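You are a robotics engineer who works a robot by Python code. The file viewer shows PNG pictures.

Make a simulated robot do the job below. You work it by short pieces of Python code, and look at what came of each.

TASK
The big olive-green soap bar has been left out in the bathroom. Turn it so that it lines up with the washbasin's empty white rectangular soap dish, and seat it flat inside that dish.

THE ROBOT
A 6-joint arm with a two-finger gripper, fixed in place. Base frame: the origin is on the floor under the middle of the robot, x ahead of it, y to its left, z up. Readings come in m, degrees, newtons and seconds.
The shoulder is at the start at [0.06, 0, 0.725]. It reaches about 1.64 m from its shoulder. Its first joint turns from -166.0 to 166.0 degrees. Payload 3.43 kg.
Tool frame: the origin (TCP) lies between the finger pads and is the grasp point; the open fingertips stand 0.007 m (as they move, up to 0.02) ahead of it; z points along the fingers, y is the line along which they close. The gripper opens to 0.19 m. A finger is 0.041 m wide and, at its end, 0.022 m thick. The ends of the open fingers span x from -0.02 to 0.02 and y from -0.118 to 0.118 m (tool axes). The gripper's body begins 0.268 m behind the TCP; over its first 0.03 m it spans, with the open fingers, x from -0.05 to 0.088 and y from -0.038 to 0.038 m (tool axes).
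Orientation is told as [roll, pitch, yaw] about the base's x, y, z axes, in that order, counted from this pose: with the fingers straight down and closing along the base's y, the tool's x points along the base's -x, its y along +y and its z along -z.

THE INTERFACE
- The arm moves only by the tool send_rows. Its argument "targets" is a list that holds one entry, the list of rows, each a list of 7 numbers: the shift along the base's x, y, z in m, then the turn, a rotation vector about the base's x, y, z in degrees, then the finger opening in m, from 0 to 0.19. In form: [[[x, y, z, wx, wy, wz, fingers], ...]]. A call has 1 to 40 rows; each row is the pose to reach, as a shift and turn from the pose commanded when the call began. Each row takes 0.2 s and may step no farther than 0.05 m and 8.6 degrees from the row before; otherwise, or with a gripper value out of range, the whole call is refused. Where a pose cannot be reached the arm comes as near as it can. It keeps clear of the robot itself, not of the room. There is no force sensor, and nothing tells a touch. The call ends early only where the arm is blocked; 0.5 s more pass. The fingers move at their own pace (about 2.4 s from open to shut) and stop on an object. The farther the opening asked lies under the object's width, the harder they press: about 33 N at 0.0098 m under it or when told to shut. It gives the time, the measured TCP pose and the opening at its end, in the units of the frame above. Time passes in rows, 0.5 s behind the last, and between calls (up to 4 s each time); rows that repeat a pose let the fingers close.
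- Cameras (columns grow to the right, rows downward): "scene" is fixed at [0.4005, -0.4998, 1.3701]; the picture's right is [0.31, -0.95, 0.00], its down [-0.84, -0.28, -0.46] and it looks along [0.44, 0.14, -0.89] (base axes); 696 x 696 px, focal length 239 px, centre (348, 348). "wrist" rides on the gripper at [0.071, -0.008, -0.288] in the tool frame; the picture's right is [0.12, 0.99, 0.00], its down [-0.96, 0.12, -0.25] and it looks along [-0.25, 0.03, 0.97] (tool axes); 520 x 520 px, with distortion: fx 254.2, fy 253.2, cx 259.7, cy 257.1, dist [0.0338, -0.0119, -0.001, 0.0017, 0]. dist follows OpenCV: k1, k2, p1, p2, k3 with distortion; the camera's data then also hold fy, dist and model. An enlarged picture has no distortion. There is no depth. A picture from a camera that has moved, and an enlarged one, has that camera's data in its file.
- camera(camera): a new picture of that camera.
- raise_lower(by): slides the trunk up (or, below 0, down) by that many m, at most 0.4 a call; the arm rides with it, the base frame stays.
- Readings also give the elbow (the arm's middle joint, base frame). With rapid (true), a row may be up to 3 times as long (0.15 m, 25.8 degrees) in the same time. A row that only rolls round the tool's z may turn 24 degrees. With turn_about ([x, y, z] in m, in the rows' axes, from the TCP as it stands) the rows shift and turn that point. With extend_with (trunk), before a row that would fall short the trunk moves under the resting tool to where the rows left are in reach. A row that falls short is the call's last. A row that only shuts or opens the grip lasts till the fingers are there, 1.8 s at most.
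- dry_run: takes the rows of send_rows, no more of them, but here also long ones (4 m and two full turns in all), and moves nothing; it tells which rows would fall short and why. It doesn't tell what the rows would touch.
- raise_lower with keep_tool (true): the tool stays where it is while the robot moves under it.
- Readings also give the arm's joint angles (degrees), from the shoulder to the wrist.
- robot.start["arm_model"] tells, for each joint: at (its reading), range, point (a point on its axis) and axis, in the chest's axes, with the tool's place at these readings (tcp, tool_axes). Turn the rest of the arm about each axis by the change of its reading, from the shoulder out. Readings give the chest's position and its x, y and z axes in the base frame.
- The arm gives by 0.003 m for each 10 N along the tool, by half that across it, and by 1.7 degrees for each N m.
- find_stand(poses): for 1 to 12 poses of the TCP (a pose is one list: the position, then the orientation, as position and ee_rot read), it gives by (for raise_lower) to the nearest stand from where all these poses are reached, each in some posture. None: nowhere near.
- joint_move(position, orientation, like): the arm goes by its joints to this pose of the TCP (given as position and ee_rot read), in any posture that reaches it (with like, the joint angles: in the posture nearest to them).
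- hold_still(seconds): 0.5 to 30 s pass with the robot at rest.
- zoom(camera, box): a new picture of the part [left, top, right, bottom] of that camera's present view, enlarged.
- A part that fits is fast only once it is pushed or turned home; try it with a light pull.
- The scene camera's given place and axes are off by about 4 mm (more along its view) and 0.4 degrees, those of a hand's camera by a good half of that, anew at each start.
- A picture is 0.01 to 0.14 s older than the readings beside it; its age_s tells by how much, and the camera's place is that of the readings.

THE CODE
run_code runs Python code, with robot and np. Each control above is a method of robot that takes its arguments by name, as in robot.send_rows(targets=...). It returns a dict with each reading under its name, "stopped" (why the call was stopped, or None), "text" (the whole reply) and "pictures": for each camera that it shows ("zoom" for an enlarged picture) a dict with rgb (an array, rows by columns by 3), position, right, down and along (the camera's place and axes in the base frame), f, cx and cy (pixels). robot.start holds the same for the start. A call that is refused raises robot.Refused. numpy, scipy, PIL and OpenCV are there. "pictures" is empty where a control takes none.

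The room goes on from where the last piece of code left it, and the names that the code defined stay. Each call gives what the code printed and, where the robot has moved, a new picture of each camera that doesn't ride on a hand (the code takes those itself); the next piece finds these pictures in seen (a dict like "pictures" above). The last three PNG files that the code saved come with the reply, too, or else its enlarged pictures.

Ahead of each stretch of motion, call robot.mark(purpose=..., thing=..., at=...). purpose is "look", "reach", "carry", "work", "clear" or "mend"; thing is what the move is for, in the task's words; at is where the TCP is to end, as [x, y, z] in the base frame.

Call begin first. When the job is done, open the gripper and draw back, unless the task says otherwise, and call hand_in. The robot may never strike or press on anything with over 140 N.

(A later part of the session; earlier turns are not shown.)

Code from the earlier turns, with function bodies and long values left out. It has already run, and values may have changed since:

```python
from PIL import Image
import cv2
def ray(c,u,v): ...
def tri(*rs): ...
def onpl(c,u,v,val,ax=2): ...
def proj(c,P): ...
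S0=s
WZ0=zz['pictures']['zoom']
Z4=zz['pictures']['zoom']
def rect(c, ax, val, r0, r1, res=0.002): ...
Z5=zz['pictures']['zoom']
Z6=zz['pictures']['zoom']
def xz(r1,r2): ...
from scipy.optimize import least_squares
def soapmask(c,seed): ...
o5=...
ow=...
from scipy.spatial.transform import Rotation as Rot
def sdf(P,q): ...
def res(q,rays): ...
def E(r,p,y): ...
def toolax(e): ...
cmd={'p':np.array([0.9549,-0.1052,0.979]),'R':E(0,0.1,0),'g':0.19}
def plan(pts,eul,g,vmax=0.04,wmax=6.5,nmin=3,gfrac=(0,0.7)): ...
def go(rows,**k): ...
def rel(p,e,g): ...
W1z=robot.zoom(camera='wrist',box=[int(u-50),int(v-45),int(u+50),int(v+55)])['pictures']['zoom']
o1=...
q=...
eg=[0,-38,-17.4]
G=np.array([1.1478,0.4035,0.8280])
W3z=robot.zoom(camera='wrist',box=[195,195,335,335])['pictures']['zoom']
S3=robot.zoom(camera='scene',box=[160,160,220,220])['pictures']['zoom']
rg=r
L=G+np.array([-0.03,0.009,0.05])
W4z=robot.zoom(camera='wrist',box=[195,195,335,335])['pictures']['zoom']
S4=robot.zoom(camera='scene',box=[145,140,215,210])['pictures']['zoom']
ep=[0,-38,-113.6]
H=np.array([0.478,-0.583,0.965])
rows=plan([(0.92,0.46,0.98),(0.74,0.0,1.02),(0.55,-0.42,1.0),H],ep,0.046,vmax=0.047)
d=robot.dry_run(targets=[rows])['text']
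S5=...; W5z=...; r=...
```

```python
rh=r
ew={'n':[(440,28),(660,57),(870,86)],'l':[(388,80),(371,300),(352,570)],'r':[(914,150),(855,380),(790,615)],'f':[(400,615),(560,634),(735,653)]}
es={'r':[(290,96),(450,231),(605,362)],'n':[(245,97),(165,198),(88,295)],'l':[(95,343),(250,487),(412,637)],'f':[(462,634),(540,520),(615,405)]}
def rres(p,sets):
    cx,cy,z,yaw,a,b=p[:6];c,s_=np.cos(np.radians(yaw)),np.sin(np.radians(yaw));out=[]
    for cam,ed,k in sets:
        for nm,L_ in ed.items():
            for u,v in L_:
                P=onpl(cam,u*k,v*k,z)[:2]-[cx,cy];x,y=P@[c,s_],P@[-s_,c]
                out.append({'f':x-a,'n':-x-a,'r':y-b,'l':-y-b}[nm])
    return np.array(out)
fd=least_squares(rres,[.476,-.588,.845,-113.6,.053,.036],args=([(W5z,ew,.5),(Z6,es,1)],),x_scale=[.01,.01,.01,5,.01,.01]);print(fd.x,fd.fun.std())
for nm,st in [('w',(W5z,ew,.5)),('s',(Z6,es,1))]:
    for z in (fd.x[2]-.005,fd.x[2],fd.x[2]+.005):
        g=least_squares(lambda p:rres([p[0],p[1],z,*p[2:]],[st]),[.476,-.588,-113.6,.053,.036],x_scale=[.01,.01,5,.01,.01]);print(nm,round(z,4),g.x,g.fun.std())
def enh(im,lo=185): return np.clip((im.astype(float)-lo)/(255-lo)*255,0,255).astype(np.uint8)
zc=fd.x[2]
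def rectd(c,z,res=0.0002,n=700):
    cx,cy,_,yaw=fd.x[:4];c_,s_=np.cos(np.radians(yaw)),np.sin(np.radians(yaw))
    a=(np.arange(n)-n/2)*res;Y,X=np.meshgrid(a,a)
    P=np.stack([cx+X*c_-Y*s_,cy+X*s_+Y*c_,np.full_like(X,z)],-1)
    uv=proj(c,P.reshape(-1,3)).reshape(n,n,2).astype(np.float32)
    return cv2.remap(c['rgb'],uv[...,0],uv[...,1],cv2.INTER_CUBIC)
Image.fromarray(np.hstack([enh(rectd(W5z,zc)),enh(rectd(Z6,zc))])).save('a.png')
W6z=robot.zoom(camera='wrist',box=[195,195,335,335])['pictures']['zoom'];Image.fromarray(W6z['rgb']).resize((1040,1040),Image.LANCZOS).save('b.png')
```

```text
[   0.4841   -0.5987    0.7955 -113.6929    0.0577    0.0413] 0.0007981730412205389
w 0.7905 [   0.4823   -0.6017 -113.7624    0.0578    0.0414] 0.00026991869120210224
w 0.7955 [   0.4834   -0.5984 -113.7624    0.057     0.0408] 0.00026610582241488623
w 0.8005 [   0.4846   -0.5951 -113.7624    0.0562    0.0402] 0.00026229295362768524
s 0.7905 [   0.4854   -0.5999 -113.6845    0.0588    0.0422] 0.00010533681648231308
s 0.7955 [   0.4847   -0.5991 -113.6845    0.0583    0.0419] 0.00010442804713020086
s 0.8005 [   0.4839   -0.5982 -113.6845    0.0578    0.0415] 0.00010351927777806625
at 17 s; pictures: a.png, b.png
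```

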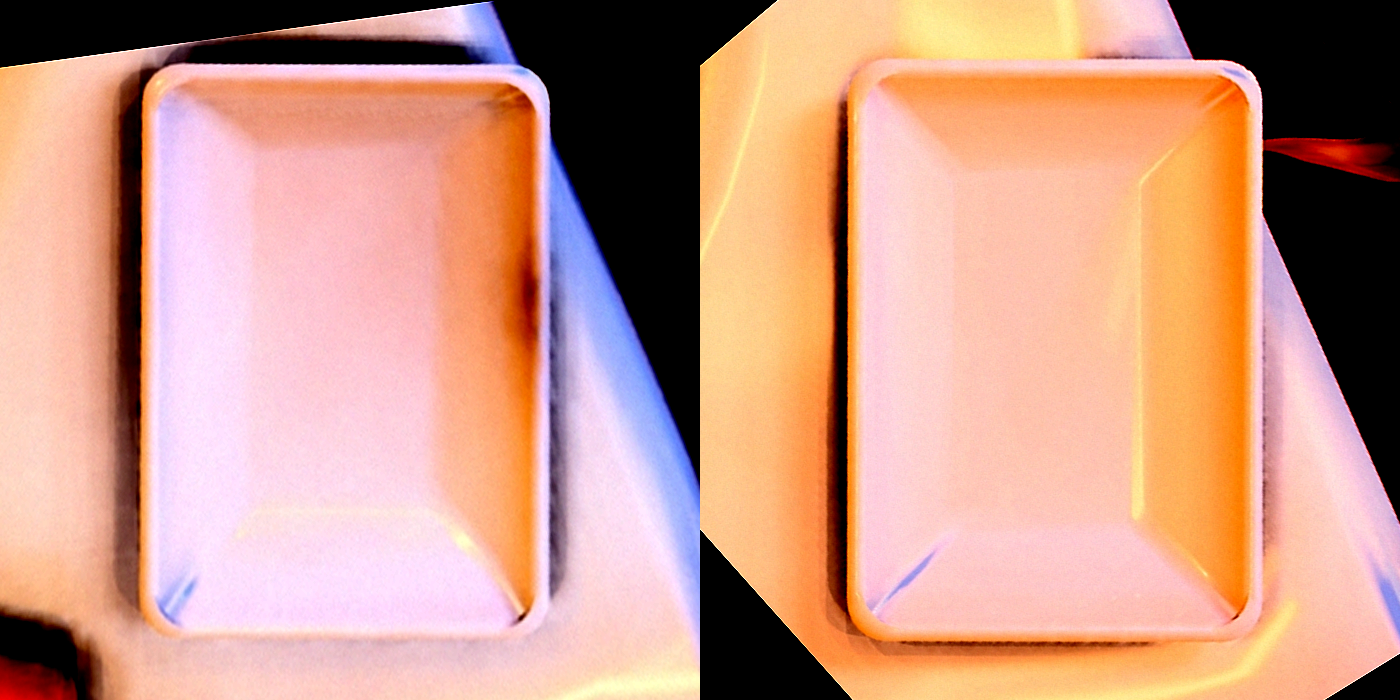

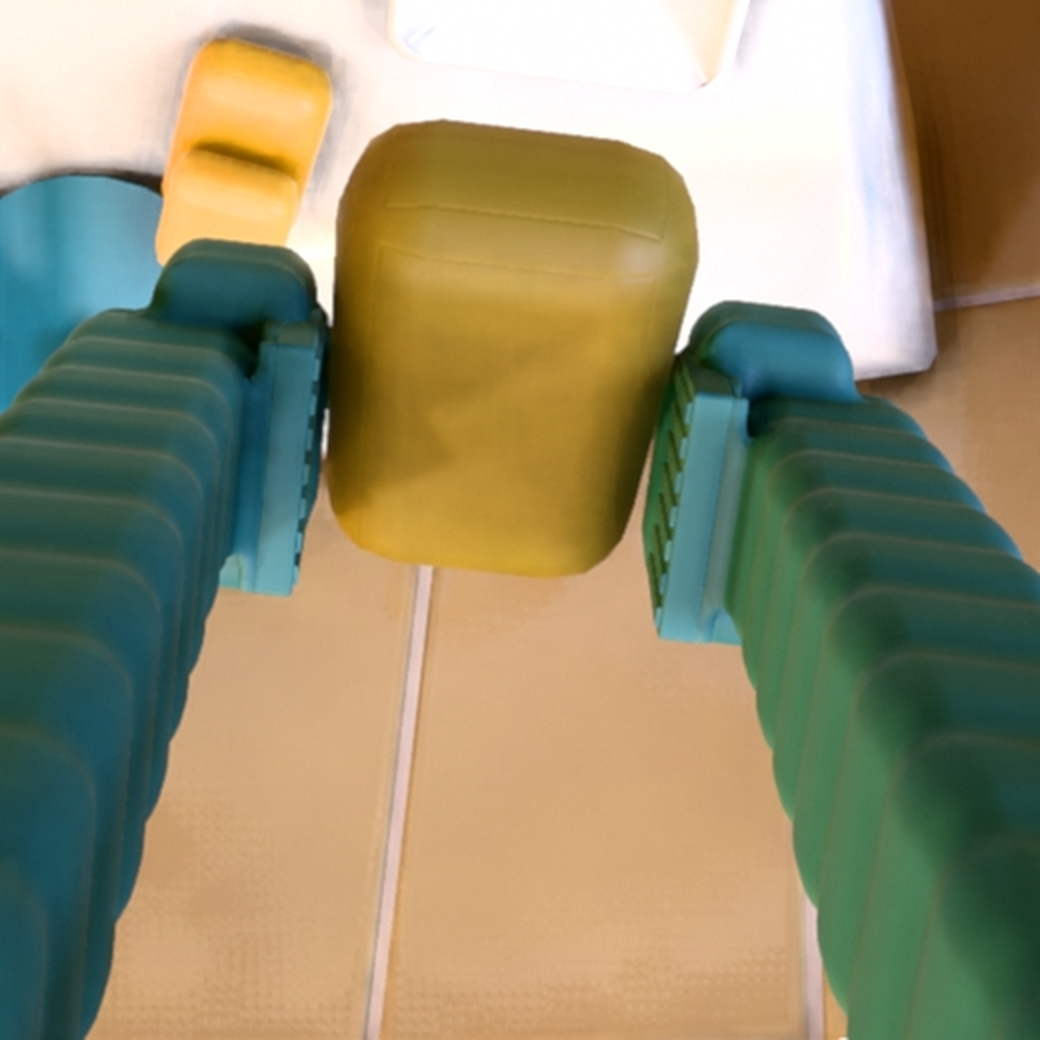

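```python
oS5=[(262,113),(280,110),(298,114),(340,146),(470,246),(505,283),(516,302),(518,315),(513,338),(480,385),(455,420),(438,437),(412,440),(390,432),(193,192),(215,162),(245,127)]
oW6=[(443,120),(400,126),(372,141),(350,175),(338,210),(333,300),(328,470),(338,515),(358,547),(400,562),(480,572),(545,577),(585,572),(615,547),(635,505),(660,420),(690,295),(698,245),(692,205),(680,175),(660,156),(620,140),(530,130)]
def adj(c,d):
    M=np.stack([c['right'],c['down'],c['along']],1);M2=M@Rot.from_rotvec(d[3:6],degrees=True).as_matrix()
    o=dict(c);o['position']=np.array(c['position'])+M@d[:3];o['right'],o['down'],o['along']=M2.T;return o
def camT(c): 
    M=np.stack([c['right'],c['down'],c['along']],1);return Rot.from_matrix(M).as_matrix(),np.array(c['position'])
Mg,pg=camT(W3z);Mh,ph=camT(W6z)
def h2g(ry): o,d=ry;return Mg@Mh.T@(o-ph)+pg,Mg@Mh.T@d
Th=np.array(rh['position']);Ah=toolax(rh['ee_rot'])
def joint(p,extra=None):
    ds,dw,q_,di,pad=p[:6],p[6:12],p[12:20],p[20:26],p[26:29]
    sc=lambda c:adj(c,ds);wr=lambda c:adj(c,dw)
    a,b,c,d,e=sc(Z5),wr(WZ0),wr(W1z),wr(W3z),sc(S5)
    rr=[ray(a,*u) for u in o5]+[ray(b,*u) for u in ow]+[ray(c,u/2,v/2) for u,v in o1]+[ray(d,u/2,v/2) for u,v in oW6]+[h2g(ray(e,*u)) for u in oS5]
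    out=[res(q_,rr)/0.001,rres(di,[(wr(W5z),ew,.5),(sc(Z6),es,1)])/0.0005]
    w6=wr(W6z)
    for cam,uv,sx,sy in [(w6,(696/2,394/2),1,1),(w6,(660/2,638/2),-1,1),(w6,(316/2,349/2),1,-1),(w6,(291/2,596/2),-1,-1),(e,(344,113),1,1),(e,(456,169),-1,1),(e,(331,334),-1,-1)]:
        P=Th+Ah@(pad*[sx,sy,1]);o,dd=ray(cam,*uv);out.append(np.cross(P-o,dd)/0.0007)
    out+= [ds/[.004,.004,.008,.4,.4,.4],dw/[.0025,.0025,.004,.25,.25,.25]]
    if extra: out.append(extra(p))
    return np.concatenate(out)
p0=np.r_[np.zeros(12),q,fd.x,[.017,.027,-.024]]
xs=np.r_[[.01]*3,[1]*3,[.01]*3,[1]*3,[.01,.01,.01,5,.01,.01,.01,.01],[.01,.01,.01,5,.01,.01],[.01]*3]
J=least_squares(joint,p0,x_scale=xs,diff_step=None);p=J.x
sd=np.sqrt(np.diag(np.linalg.inv(J.jac.T@J.jac)))
print('scene',p[:6],'\nwrist',p[6:12],'\nsoap',p[12:20],sd[12:20],'\ndish',p[20:26],sd[20:26],'\npad',p[26:],J.fun.std())
soap_h=Mh@Mg.T@(p[12:15]-pg)+ph;print('soap now',soap_h,'rel TCP',soap_h-Th)
Rs=Rot.from_matrix(Mh@Mg.T)*Rot.from_euler('z',p[15],degrees=True);print('soap rot',Rs.as_euler('xyz',degrees=True))
# finger end block: fit a rounded box in the tool frame to outlines
def fing(cam,pts,T,A,k=1): 
    return [(A.T@(o-T),A.T@d) for o,d in (ray(cam,u*k,v*k) for u,v in pts)]
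Tg=np.array(rg['position']);Ag=toolax(rg['ee_rot'])
fr=fing(adj(S3,p[:6]),[(385,264),(397,260),(440,281),(478,302),(487,318),(470,390),(451,450),(440,461),(425,459),(385,440),(355,420),(347,400)],Tg,Ag)
fr+=fing(adj(W6z,p[6:12]),[(156,290),(168,260),(200,240),(250,242),(290,249),(310,268)],Th,Ah,.5)
fr+=fing(adj(S5,p[:6]),[(391,452),(375,480),(356,507),(340,513),(325,508),(305,494)],Th,Ah)
ff=least_squares(res,[0,-.04,.007,0,.0205,.011,.011,.005],args=(fr,),x_scale=[.01,.01,.01,5,.01,.01,.01,.01],bounds=([-.01,-.06,-.02,-.01,.01,.005,.005,.001],[.01,0,.03,.01,.03,.02,.02,.01]));print(ff.x,ff.fun.std())
x=ff.x;dn=Ah.T@[0,0,-1]
print('lowest below TCP',x[:3]@dn+(x[4:7]-x[7])@np.abs(dn)+x[7])
```

```text
scene [ 0.0027  0.0041  0.0042  0.0273 -0.2923  0.3638] 
wrist [ 0.0001 -0.0017 -0.002  -0.2149 -0.3075 -0.0793] 
soap [  1.1437   0.4043   0.8134 -17.4272   0.045    0.0267   0.0157   0.0141] [0.0013 0.0006 0.0018 0.4185 0.0003 0.0003 0.0004 0.0008] 
dish [   0.4815   -0.5971    0.7956 -113.8943    0.0575    0.0411] [0.0006 0.0015 0.0024 0.1985 0.0003 0.0003] 
pad [ 0.0186  0.0274 -0.0238] 0.45931132759012305
soap now [ 0.479  -0.5803  0.9479] rel TCP [ 0.0011  0.0029 -0.0162]
soap rot [  -0.1939   -0.3144 -113.5675]
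[ 0.     -0.043   0.005   0.01    0.0269  0.0122  0.0131  0.0062] 0.0004440772683172082
lowest below TCP 0.0282221825139574
at 17 s; pictures: none, as the robot has not moved
```

```python
ep=[0.2,-37.8,-113.9];P1=np.array([0.4805,-0.5998,0.843])
robot.mark(purpose='carry',thing='big olive-green soap bar',at=[0.4805,-0.5998,0.827])
r=go(plan([P1+[0,0,0.06],P1],ep,0.046,vmax=0.028));r7=r
W7z=robot.zoom(camera='wrist',box=[195,175,335,315])['pictures']['zoom'];Image.fromarray(W7z['rgb']).resize((1040,1040),Image.LANCZOS).save('a.png')
S7=robot.zoom(camera='scene',box=[362,406,442,486])['pictures']['zoom'];Image.fromarray(S7['rgb']).save('b.png')
```

```text
time_s: 18.1
position: [0.4789, -0.5997, 0.8429]
ee_rot: [0.1, -38.2, -113.9]
opening: 0.0539
joint angles: [35.0, 11.0, 0.0, 112.3, -45.8, 57.7, 104.6]
elbow: [0.208, -0.1041, 1.4098]
joints allow a turn about the tool's z of: [60.0, -270.0]
trunk travel left (down, up): [-0.1, 0.14]
chest position: [-0.0007, 0.0003, 0.7252]
chest axes: [[1.0, 0.0, 0.0], [0.0, 1.0, 0.0001], [0.0, -0.0001, 1.0]]
cmd [ 0.4805 -0.5998  0.843 ] [   0.2  -37.8 -113.9]
at 18 s; pictures: scene, a.png, b.png
```

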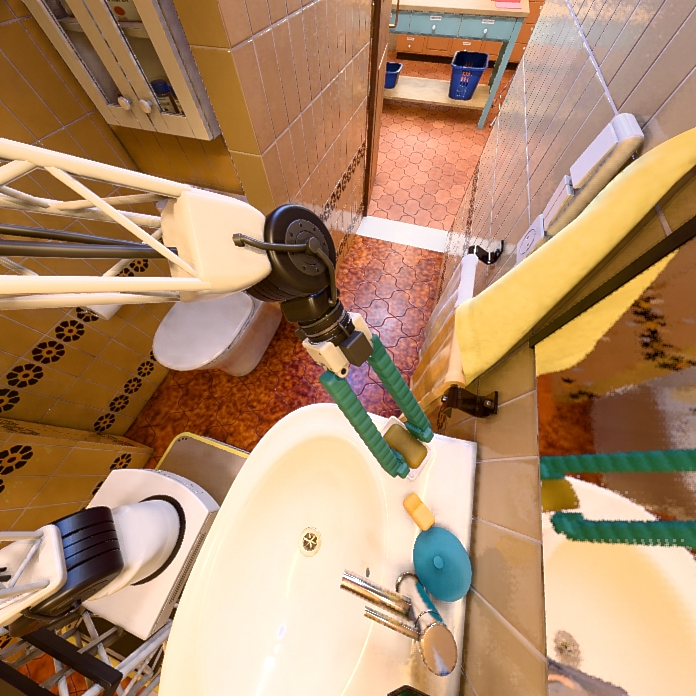

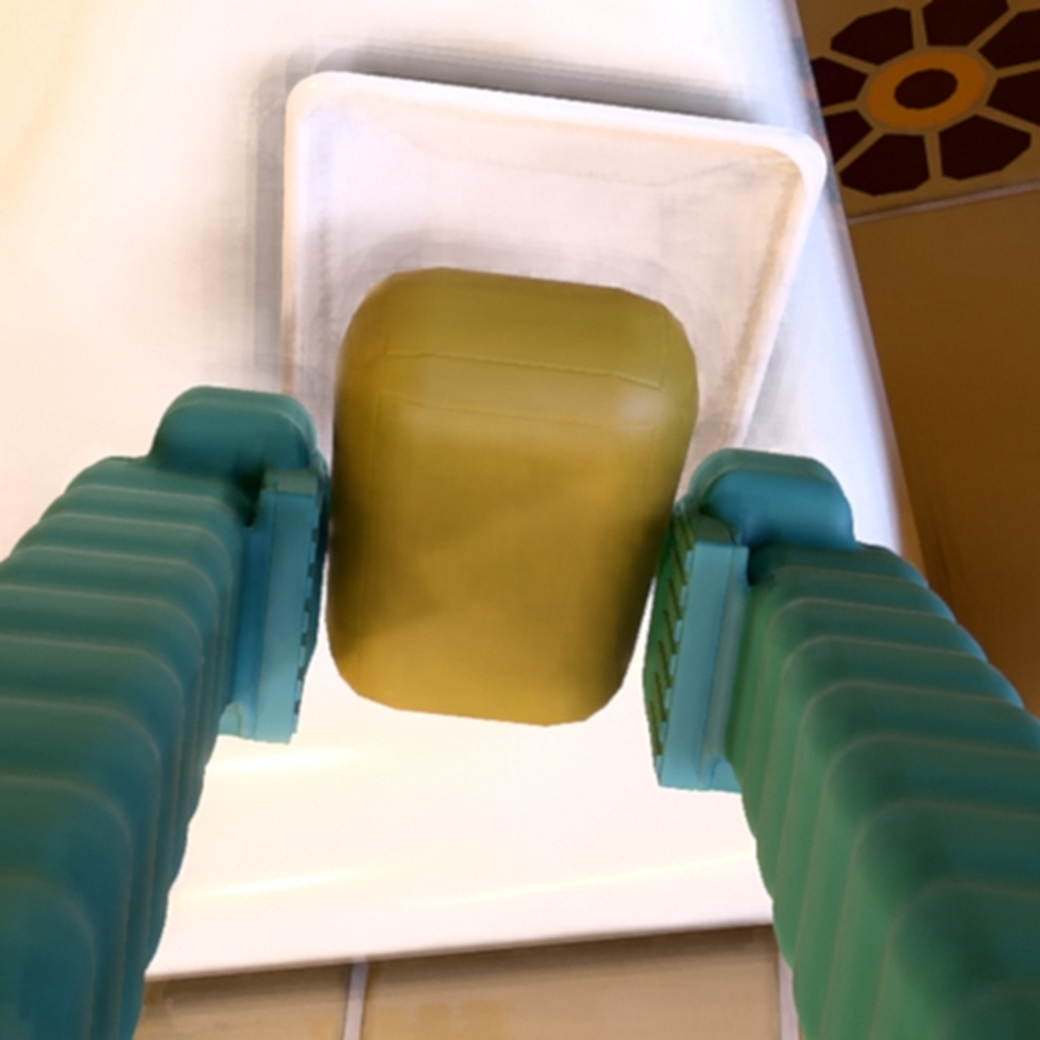

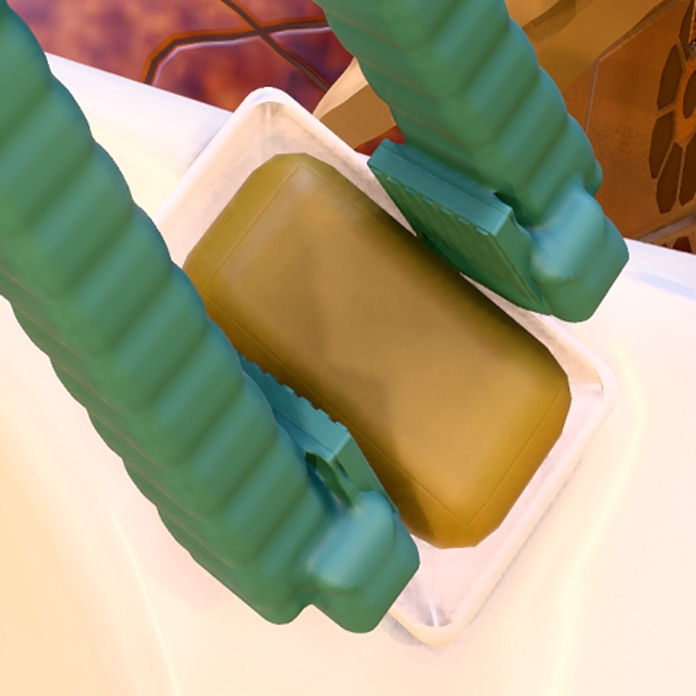

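```python
ew7={'n':[(345,72),(560,99),(785,128)],'l':[(286,115),(283,250),(281,370)],'r':[(821,188),(785,310),(746,436)]}
oS7=[(275,155),(300,153),(330,168),(360,191),(490,298),(550,350),(568,376),(571,400),(562,428),(530,477),(497,527),(475,546),(445,548),(425,541),(186,262),(215,220),(250,175)]
M7,p7=camT(W7z)
def s2g(ry): o,d=ry;return Mg@M7.T@(o-p7)+pg,Mg@M7.T@d
def extra(p):
    e=adj(S7,p[:6])
    return np.r_[rres(p[20:26],[(adj(W7z,p[6:12]),ew7,.5)])/0.0004,res(p[12:20],[s2g(ray(e,*u)) for u in oS7])/0.0007]
J=least_squares(joint,p,x_scale=xs,kwargs={'extra':extra});p=J.x
sd=np.sqrt(np.diag(np.linalg.inv(J.jac.T@J.jac)))
print('scene',p[:6],'\nwrist',p[6:12],'\nsoap',p[12:20],'\ndish',p[20:26],sd[20:26],J.fun.std())
s7=M7@Mg.T@(p[12:15]-pg)+p7;print('soap now',s7,'to dish',p[20:23]-s7)
print((Rot.from_matrix(M7@Mg.T)*Rot.from_euler('z',p[15],degrees=True)).as_euler('xyz',degrees=True))
```

```text
scene [ 0.0022  0.003   0.0032 -0.0412 -0.293   0.3752] 
wrist [ 0.0002 -0.0016 -0.0027 -0.2247 -0.3404 -0.129 ] 
soap [  1.1433   0.4042   0.8138 -17.24     0.0448   0.0266   0.0155   0.0137] 
dish [   0.4813   -0.5969    0.7956 -113.8814    0.0576    0.0412] [0.0006 0.0013 0.0018 0.1778 0.0002 0.0002] 0.4535938819343527
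soap now [ 0.4801 -0.5962  0.8279] to dish [ 0.0012 -0.0007 -0.0323]
[   0.175     0.0125 -113.3918]
at 18 s; pictures: none, as the robot has not moved
```

```python
ep=[0.1,-37.8,-114.2];P2=cmd['p']+[0.0012,-0.0007,-0.0170]
r=go(plan([P2],ep,0.046,vmax=0.007));r8=r
W8z=robot.zoom(camera='wrist',box=[195,175,335,315])['pictures']['zoom'];Image.fromarray(W8z['rgb']).resize((1040,1040),Image.LANCZOS).save('a.png')
S8=robot.zoom(camera='scene',box=[362,406,442,486])['pictures']['zoom'];Image.fromarray(S8['rgb']).save('b.png')
```

```text
time_s: 19.4
position: [0.481, -0.6013, 0.8246]
ee_rot: [0.1, -37.8, -114.2]
opening: 0.0539
joint angles: [35.1, 11.9, 0.0, 112.9, -46.0, 56.8, 105.7]
elbow: [0.2205, -0.1121, 1.4064]
joints allow a turn about the tool's z of: [60.0, -270.0]
trunk travel left (down, up): [-0.1, 0.14]
chest position: [-0.0007, 0.0003, 0.7252]
chest axes: [[1.0, 0.0, -0.0001], [0.0, 1.0, 0.0001], [0.0001, -0.0001, 1.0]]
cmd [ 0.4817 -0.6005  0.826 ] [   0.1  -37.8 -114.2]
at 19 s; pictures: scene, a.png, b.png
```

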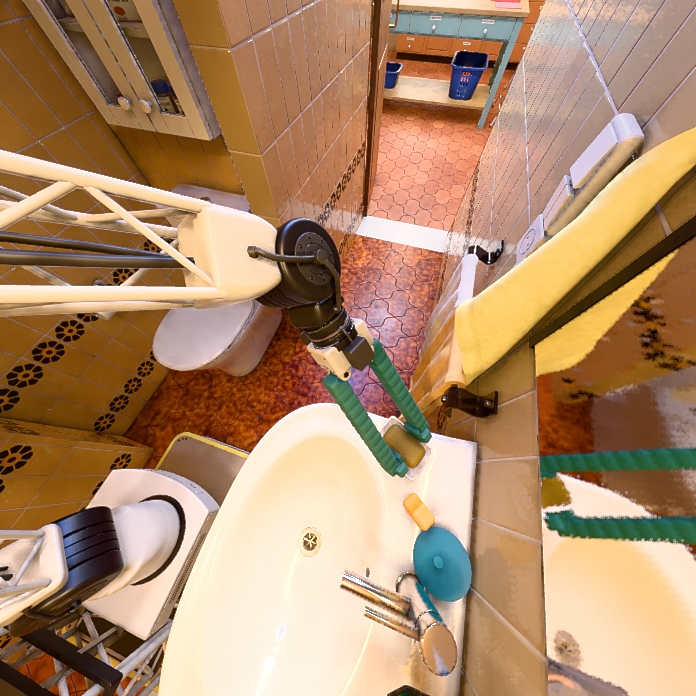

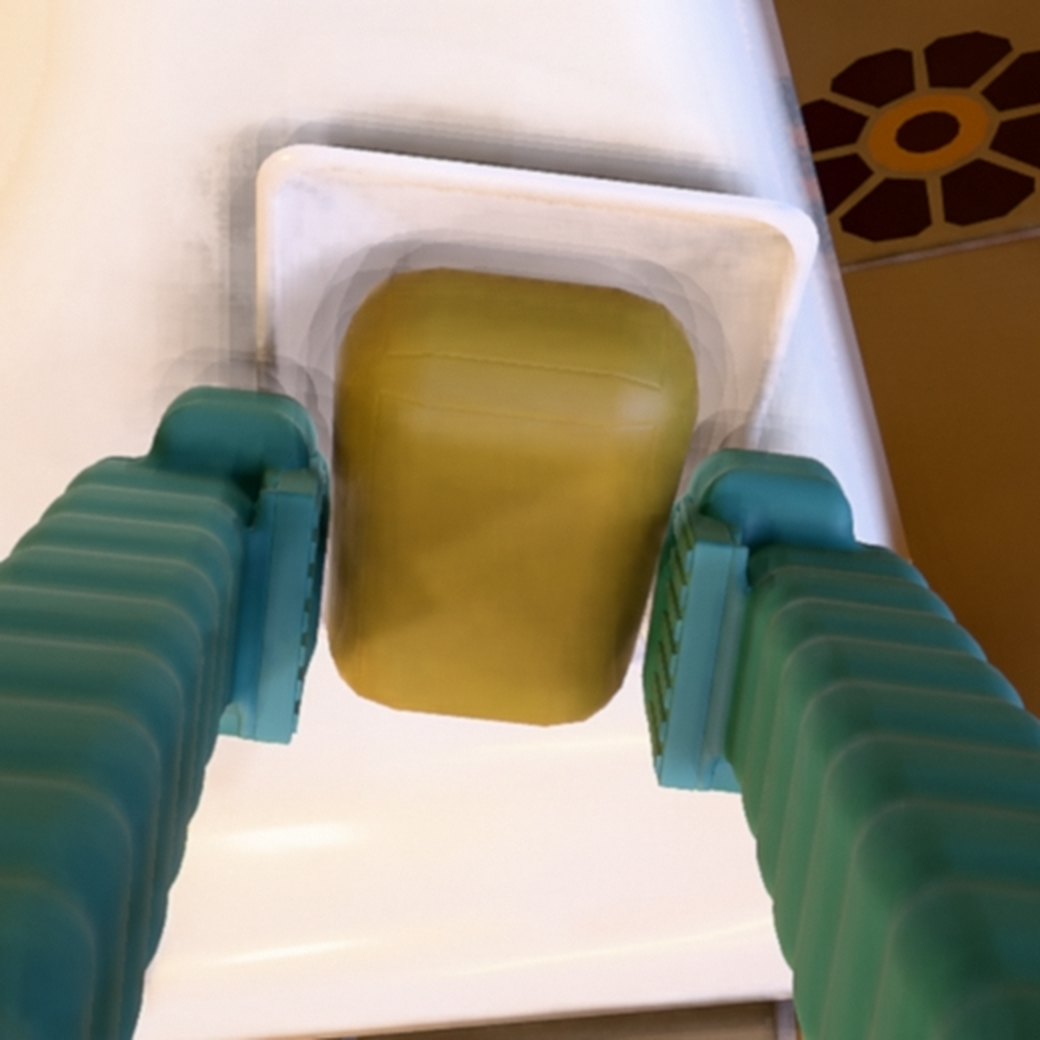

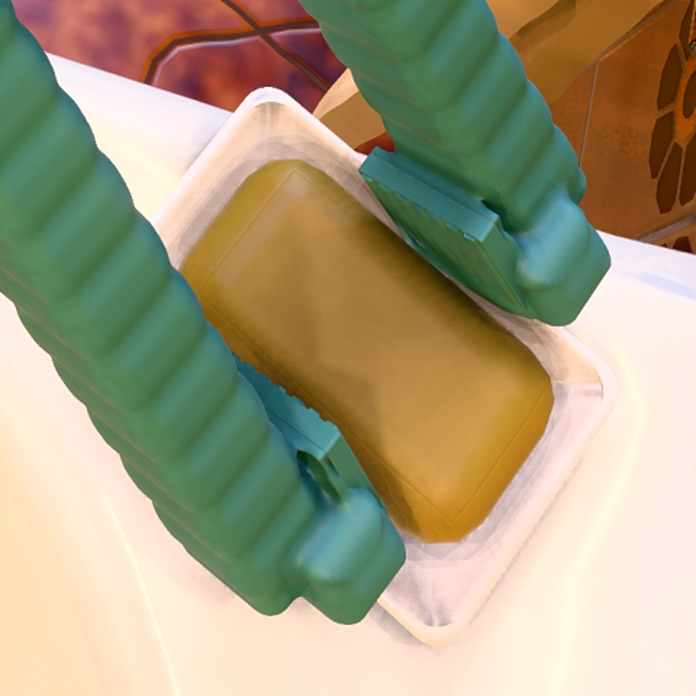

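```python
back=cmd['p']+np.array([0.0,0.0,0.03])-0.17*toolax(ep)[:,2]
robot.mark(purpose='clear',thing='big olive-green soap bar',at=[float(x) for x in back])
r=go([[0,0,0,0,0,0,0.057],[0,0,0,0,0,0,0.074]])
W9z=robot.zoom(camera='wrist',box=[195,175,335,315])['pictures']['zoom'];Image.fromarray(W9z['rgb']).resize((1040,1040),Image.LANCZOS).save('a.png')
S9=robot.zoom(camera='scene',box=[362,406,442,486])['pictures']['zoom'];Image.fromarray(S9['rgb']).save('b.png')
```

```text
time_s: 20.5
position: [0.481, -0.6015, 0.8243]
ee_rot: [0.1, -37.9, -114.1]
opening: 0.0743
joint angles: [35.1, 11.9, 0.0, 113.1, -46.2, 56.6, 105.9]
elbow: [0.2176, -0.1104, 1.408]
joints allow a turn about the tool's z of: [60.0, -270.0]
trunk travel left (down, up): [-0.1, 0.14]
chest position: [-0.0007, 0.0003, 0.7252]
chest axes: [[1.0, 0.0, -0.0001], [0.0, 1.0, 0.0001], [0.0001, -0.0001, 1.0]]
cmd [ 0.4817 -0.6005  0.826 ] [   0.1  -37.8 -114.2]
at 21 s; pictures: scene, a.png, b.png
```

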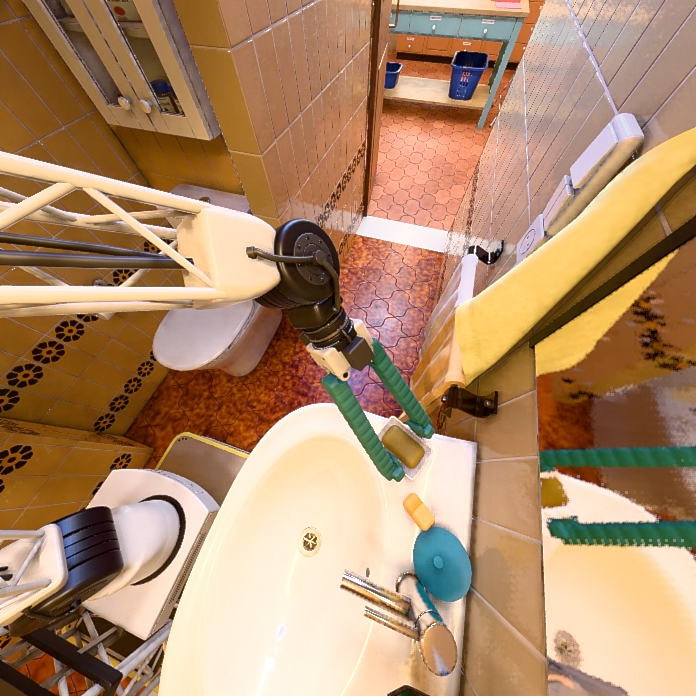

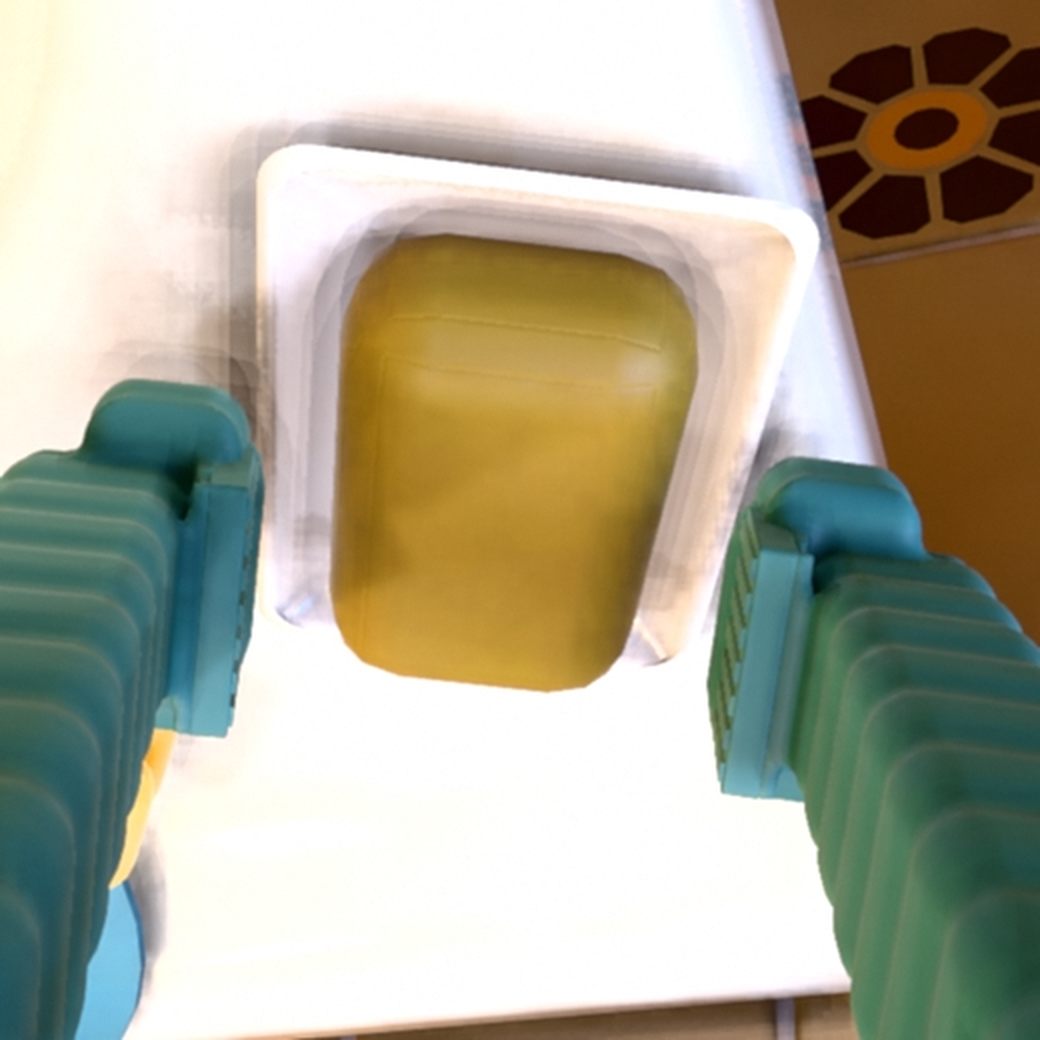

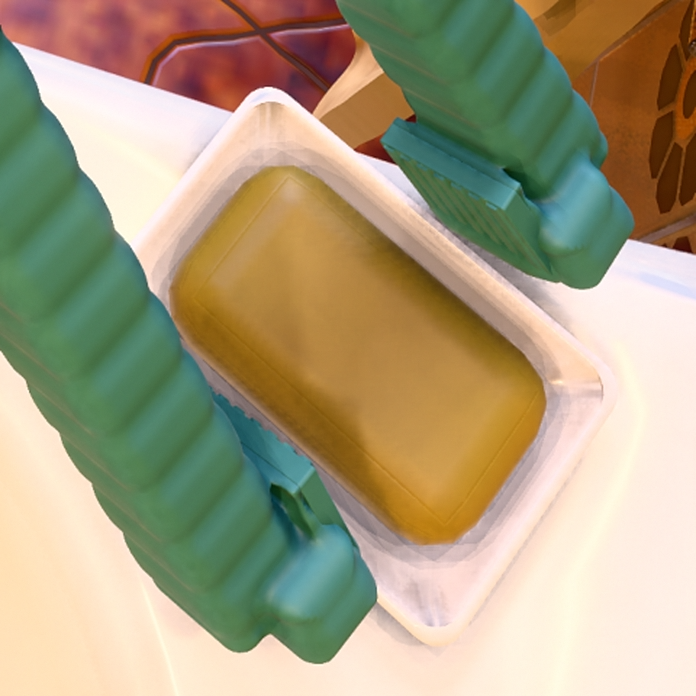

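```python
r=go(plan([cmd['p']+[0.004,0.01,0.06],back],ep,0.12,vmax=0.04,gfrac=(0.3,0.9)))
S10=robot.zoom(camera='scene',box=[362,406,442,486])['pictures']['zoom'];Image.fromarray(S10['rgb']).save('b.png')
Wf=robot.camera(camera='wrist')['pictures']['wrist'];u,v=proj(Wf,[0.4813,-0.597,0.80])[0]
W10=robot.zoom(camera='wrist',box=[int(u-45),int(v-45),int(u+45),int(v+45)])['pictures']['zoom'];Image.fromarray(W10['rgb']).resize((1040,1040),Image.LANCZOS).save('a.png')
S11=robot.zoom(camera='scene',box=[300,300,696,696])['pictures']['zoom'];Image.fromarray(np.hstack([Z4['rgb'],S11['rgb']])).save('c.png')
```

```text
time_s: 22.3
position: [0.5242, -0.5054, 0.9898]
ee_rot: [0.4, -37.8, -114.4]
opening: 0.1194
joint angles: [25.8, 6.2, 0.0, 100.9, -39.3, 75.3, 99.6]
elbow: [0.1708, -0.0534, 1.4237]
joints allow a turn about the tool's z of: [70.0, -270.0]
trunk travel left (down, up): [-0.1, 0.14]
chest position: [-0.0007, 0.0003, 0.7252]
chest axes: [[1.0, 0.0, 0.0], [0.0, 1.0, 0.0001], [0.0, -0.0001, 1.0]]
cmd [ 0.5241 -0.5053  0.9903] [   0.1  -37.8 -114.2]
at 22 s; pictures: scene, b.png, a.png, c.png
```

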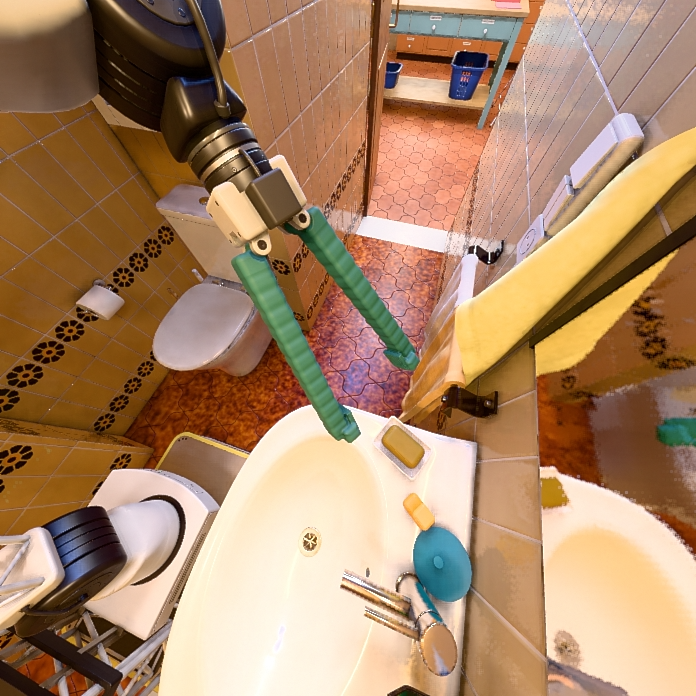

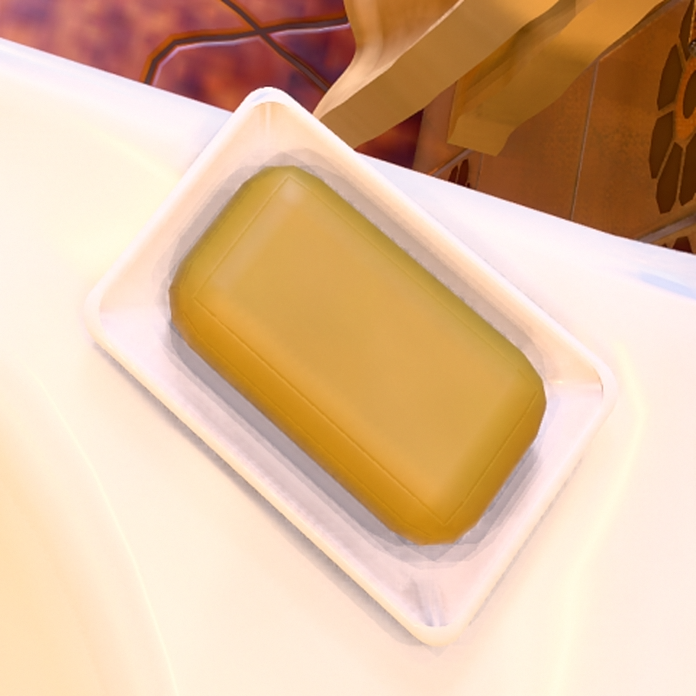

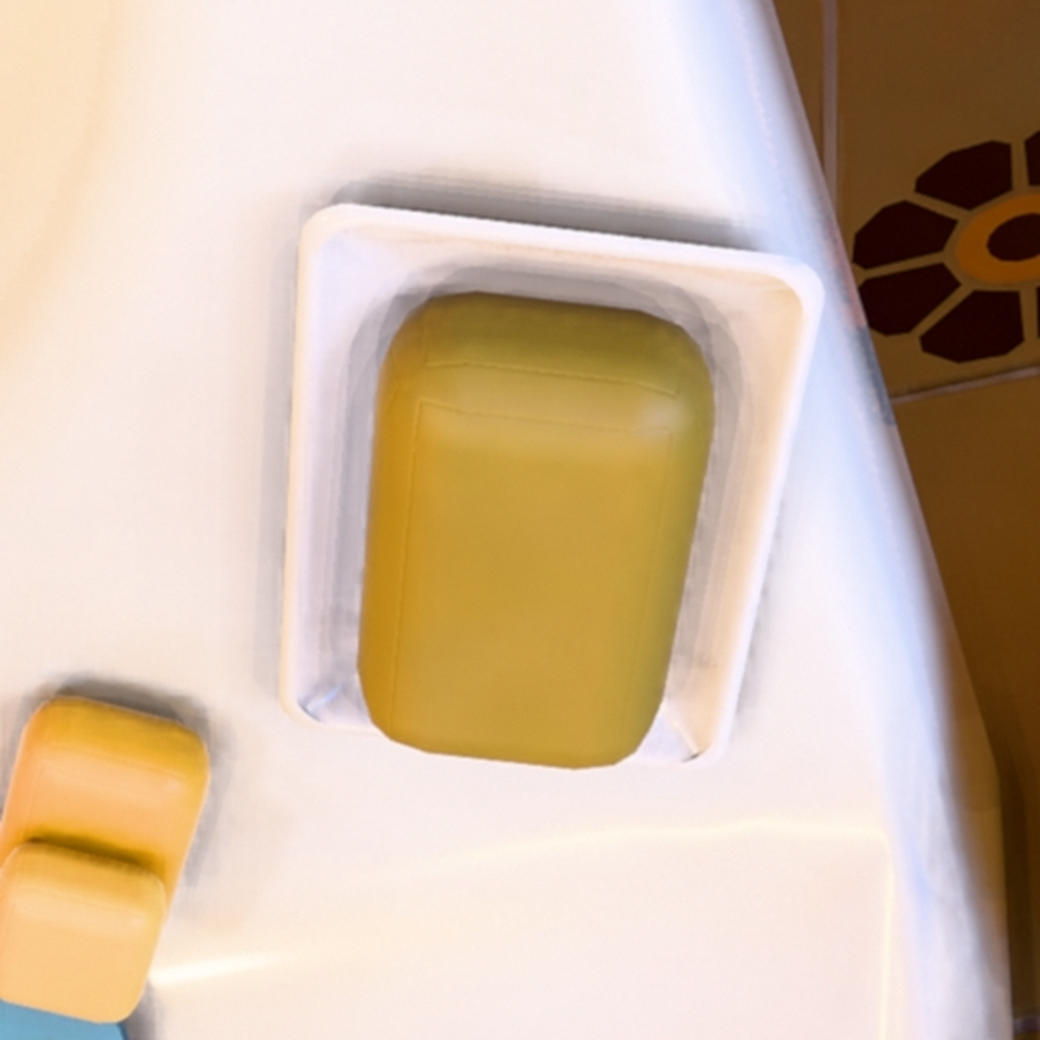

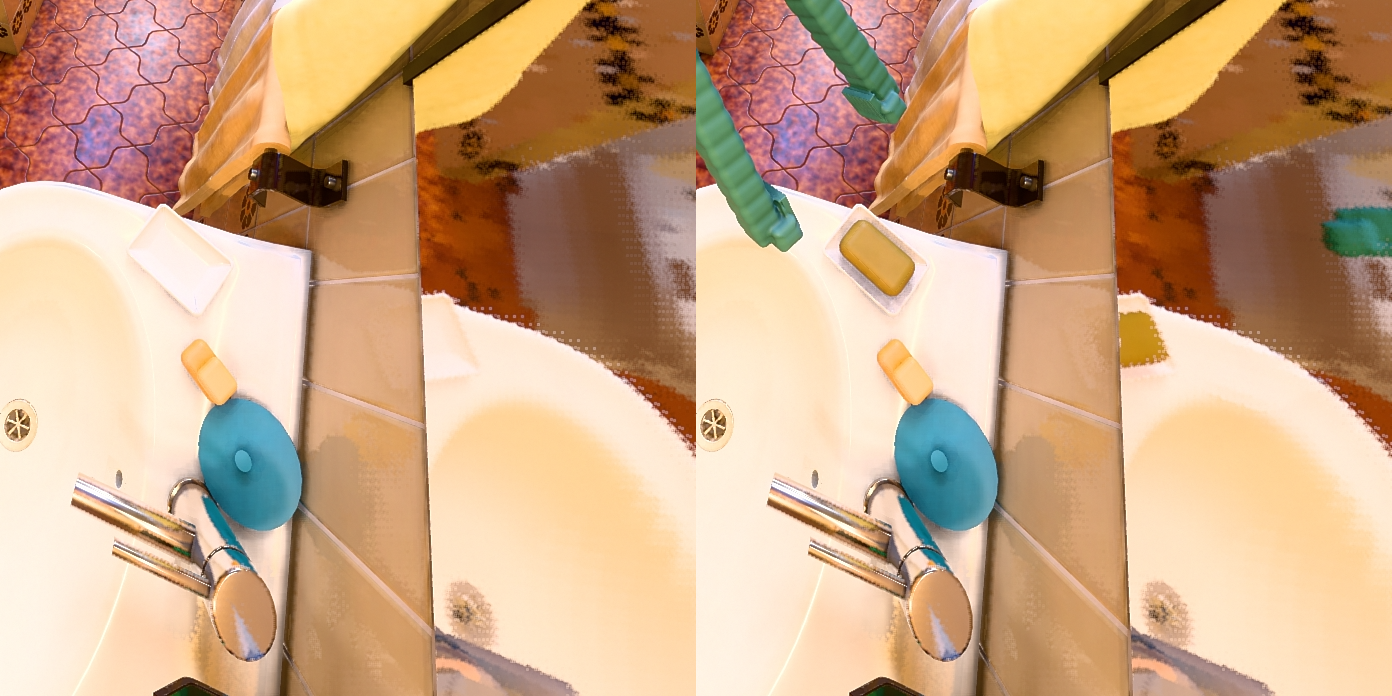

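```python
oa=[(268,167),(295,166),(320,177),(400,247),(520,352),(541,380),(546,405),(537,440),(470,527),(452,542),(420,544),(392,531),(290,438),(188,341),(171,312),(169,287),(182,262),(245,182)]
ob=[(475,292),(435,297),(410,315),(388,350),(376,400),(366,540),(358,670),(368,715),(388,739),(430,752),(500,761),(575,769),(612,765),(636,750),(660,705),(688,560),(713,420),(713,385),(702,350),(682,327),(635,310),(550,300)]
rr=[ray(adj(S10,p[:6]),*u) for u in oa]+[ray(adj(W10,p[6:12]),u/2,v/2) for u,v in ob]
def r6(x):
    R=E(*x[3:6]).as_matrix();return res(np.r_[0,0,0,0,p[16:20]],[(R.T@(o-x[:3]),R.T@d) for o,d in rr])
g=least_squares(r6,[.481,-.597,.802,0,0,-113.9],x_scale=[.01,.01,.01,5,5,5]);print(g.x,g.fun.std(),'dish',p[20:24])
```

```text
[   0.4803   -0.5961    0.8052    0.7365    0.2312 -114.2786] 0.0007615320544004 dish [   0.4813   -0.5969    0.7956 -113.8814]
at 22 s; pictures: none, as the robot has not moved
```

Request:
hand_in()

```text
Handed in.
```

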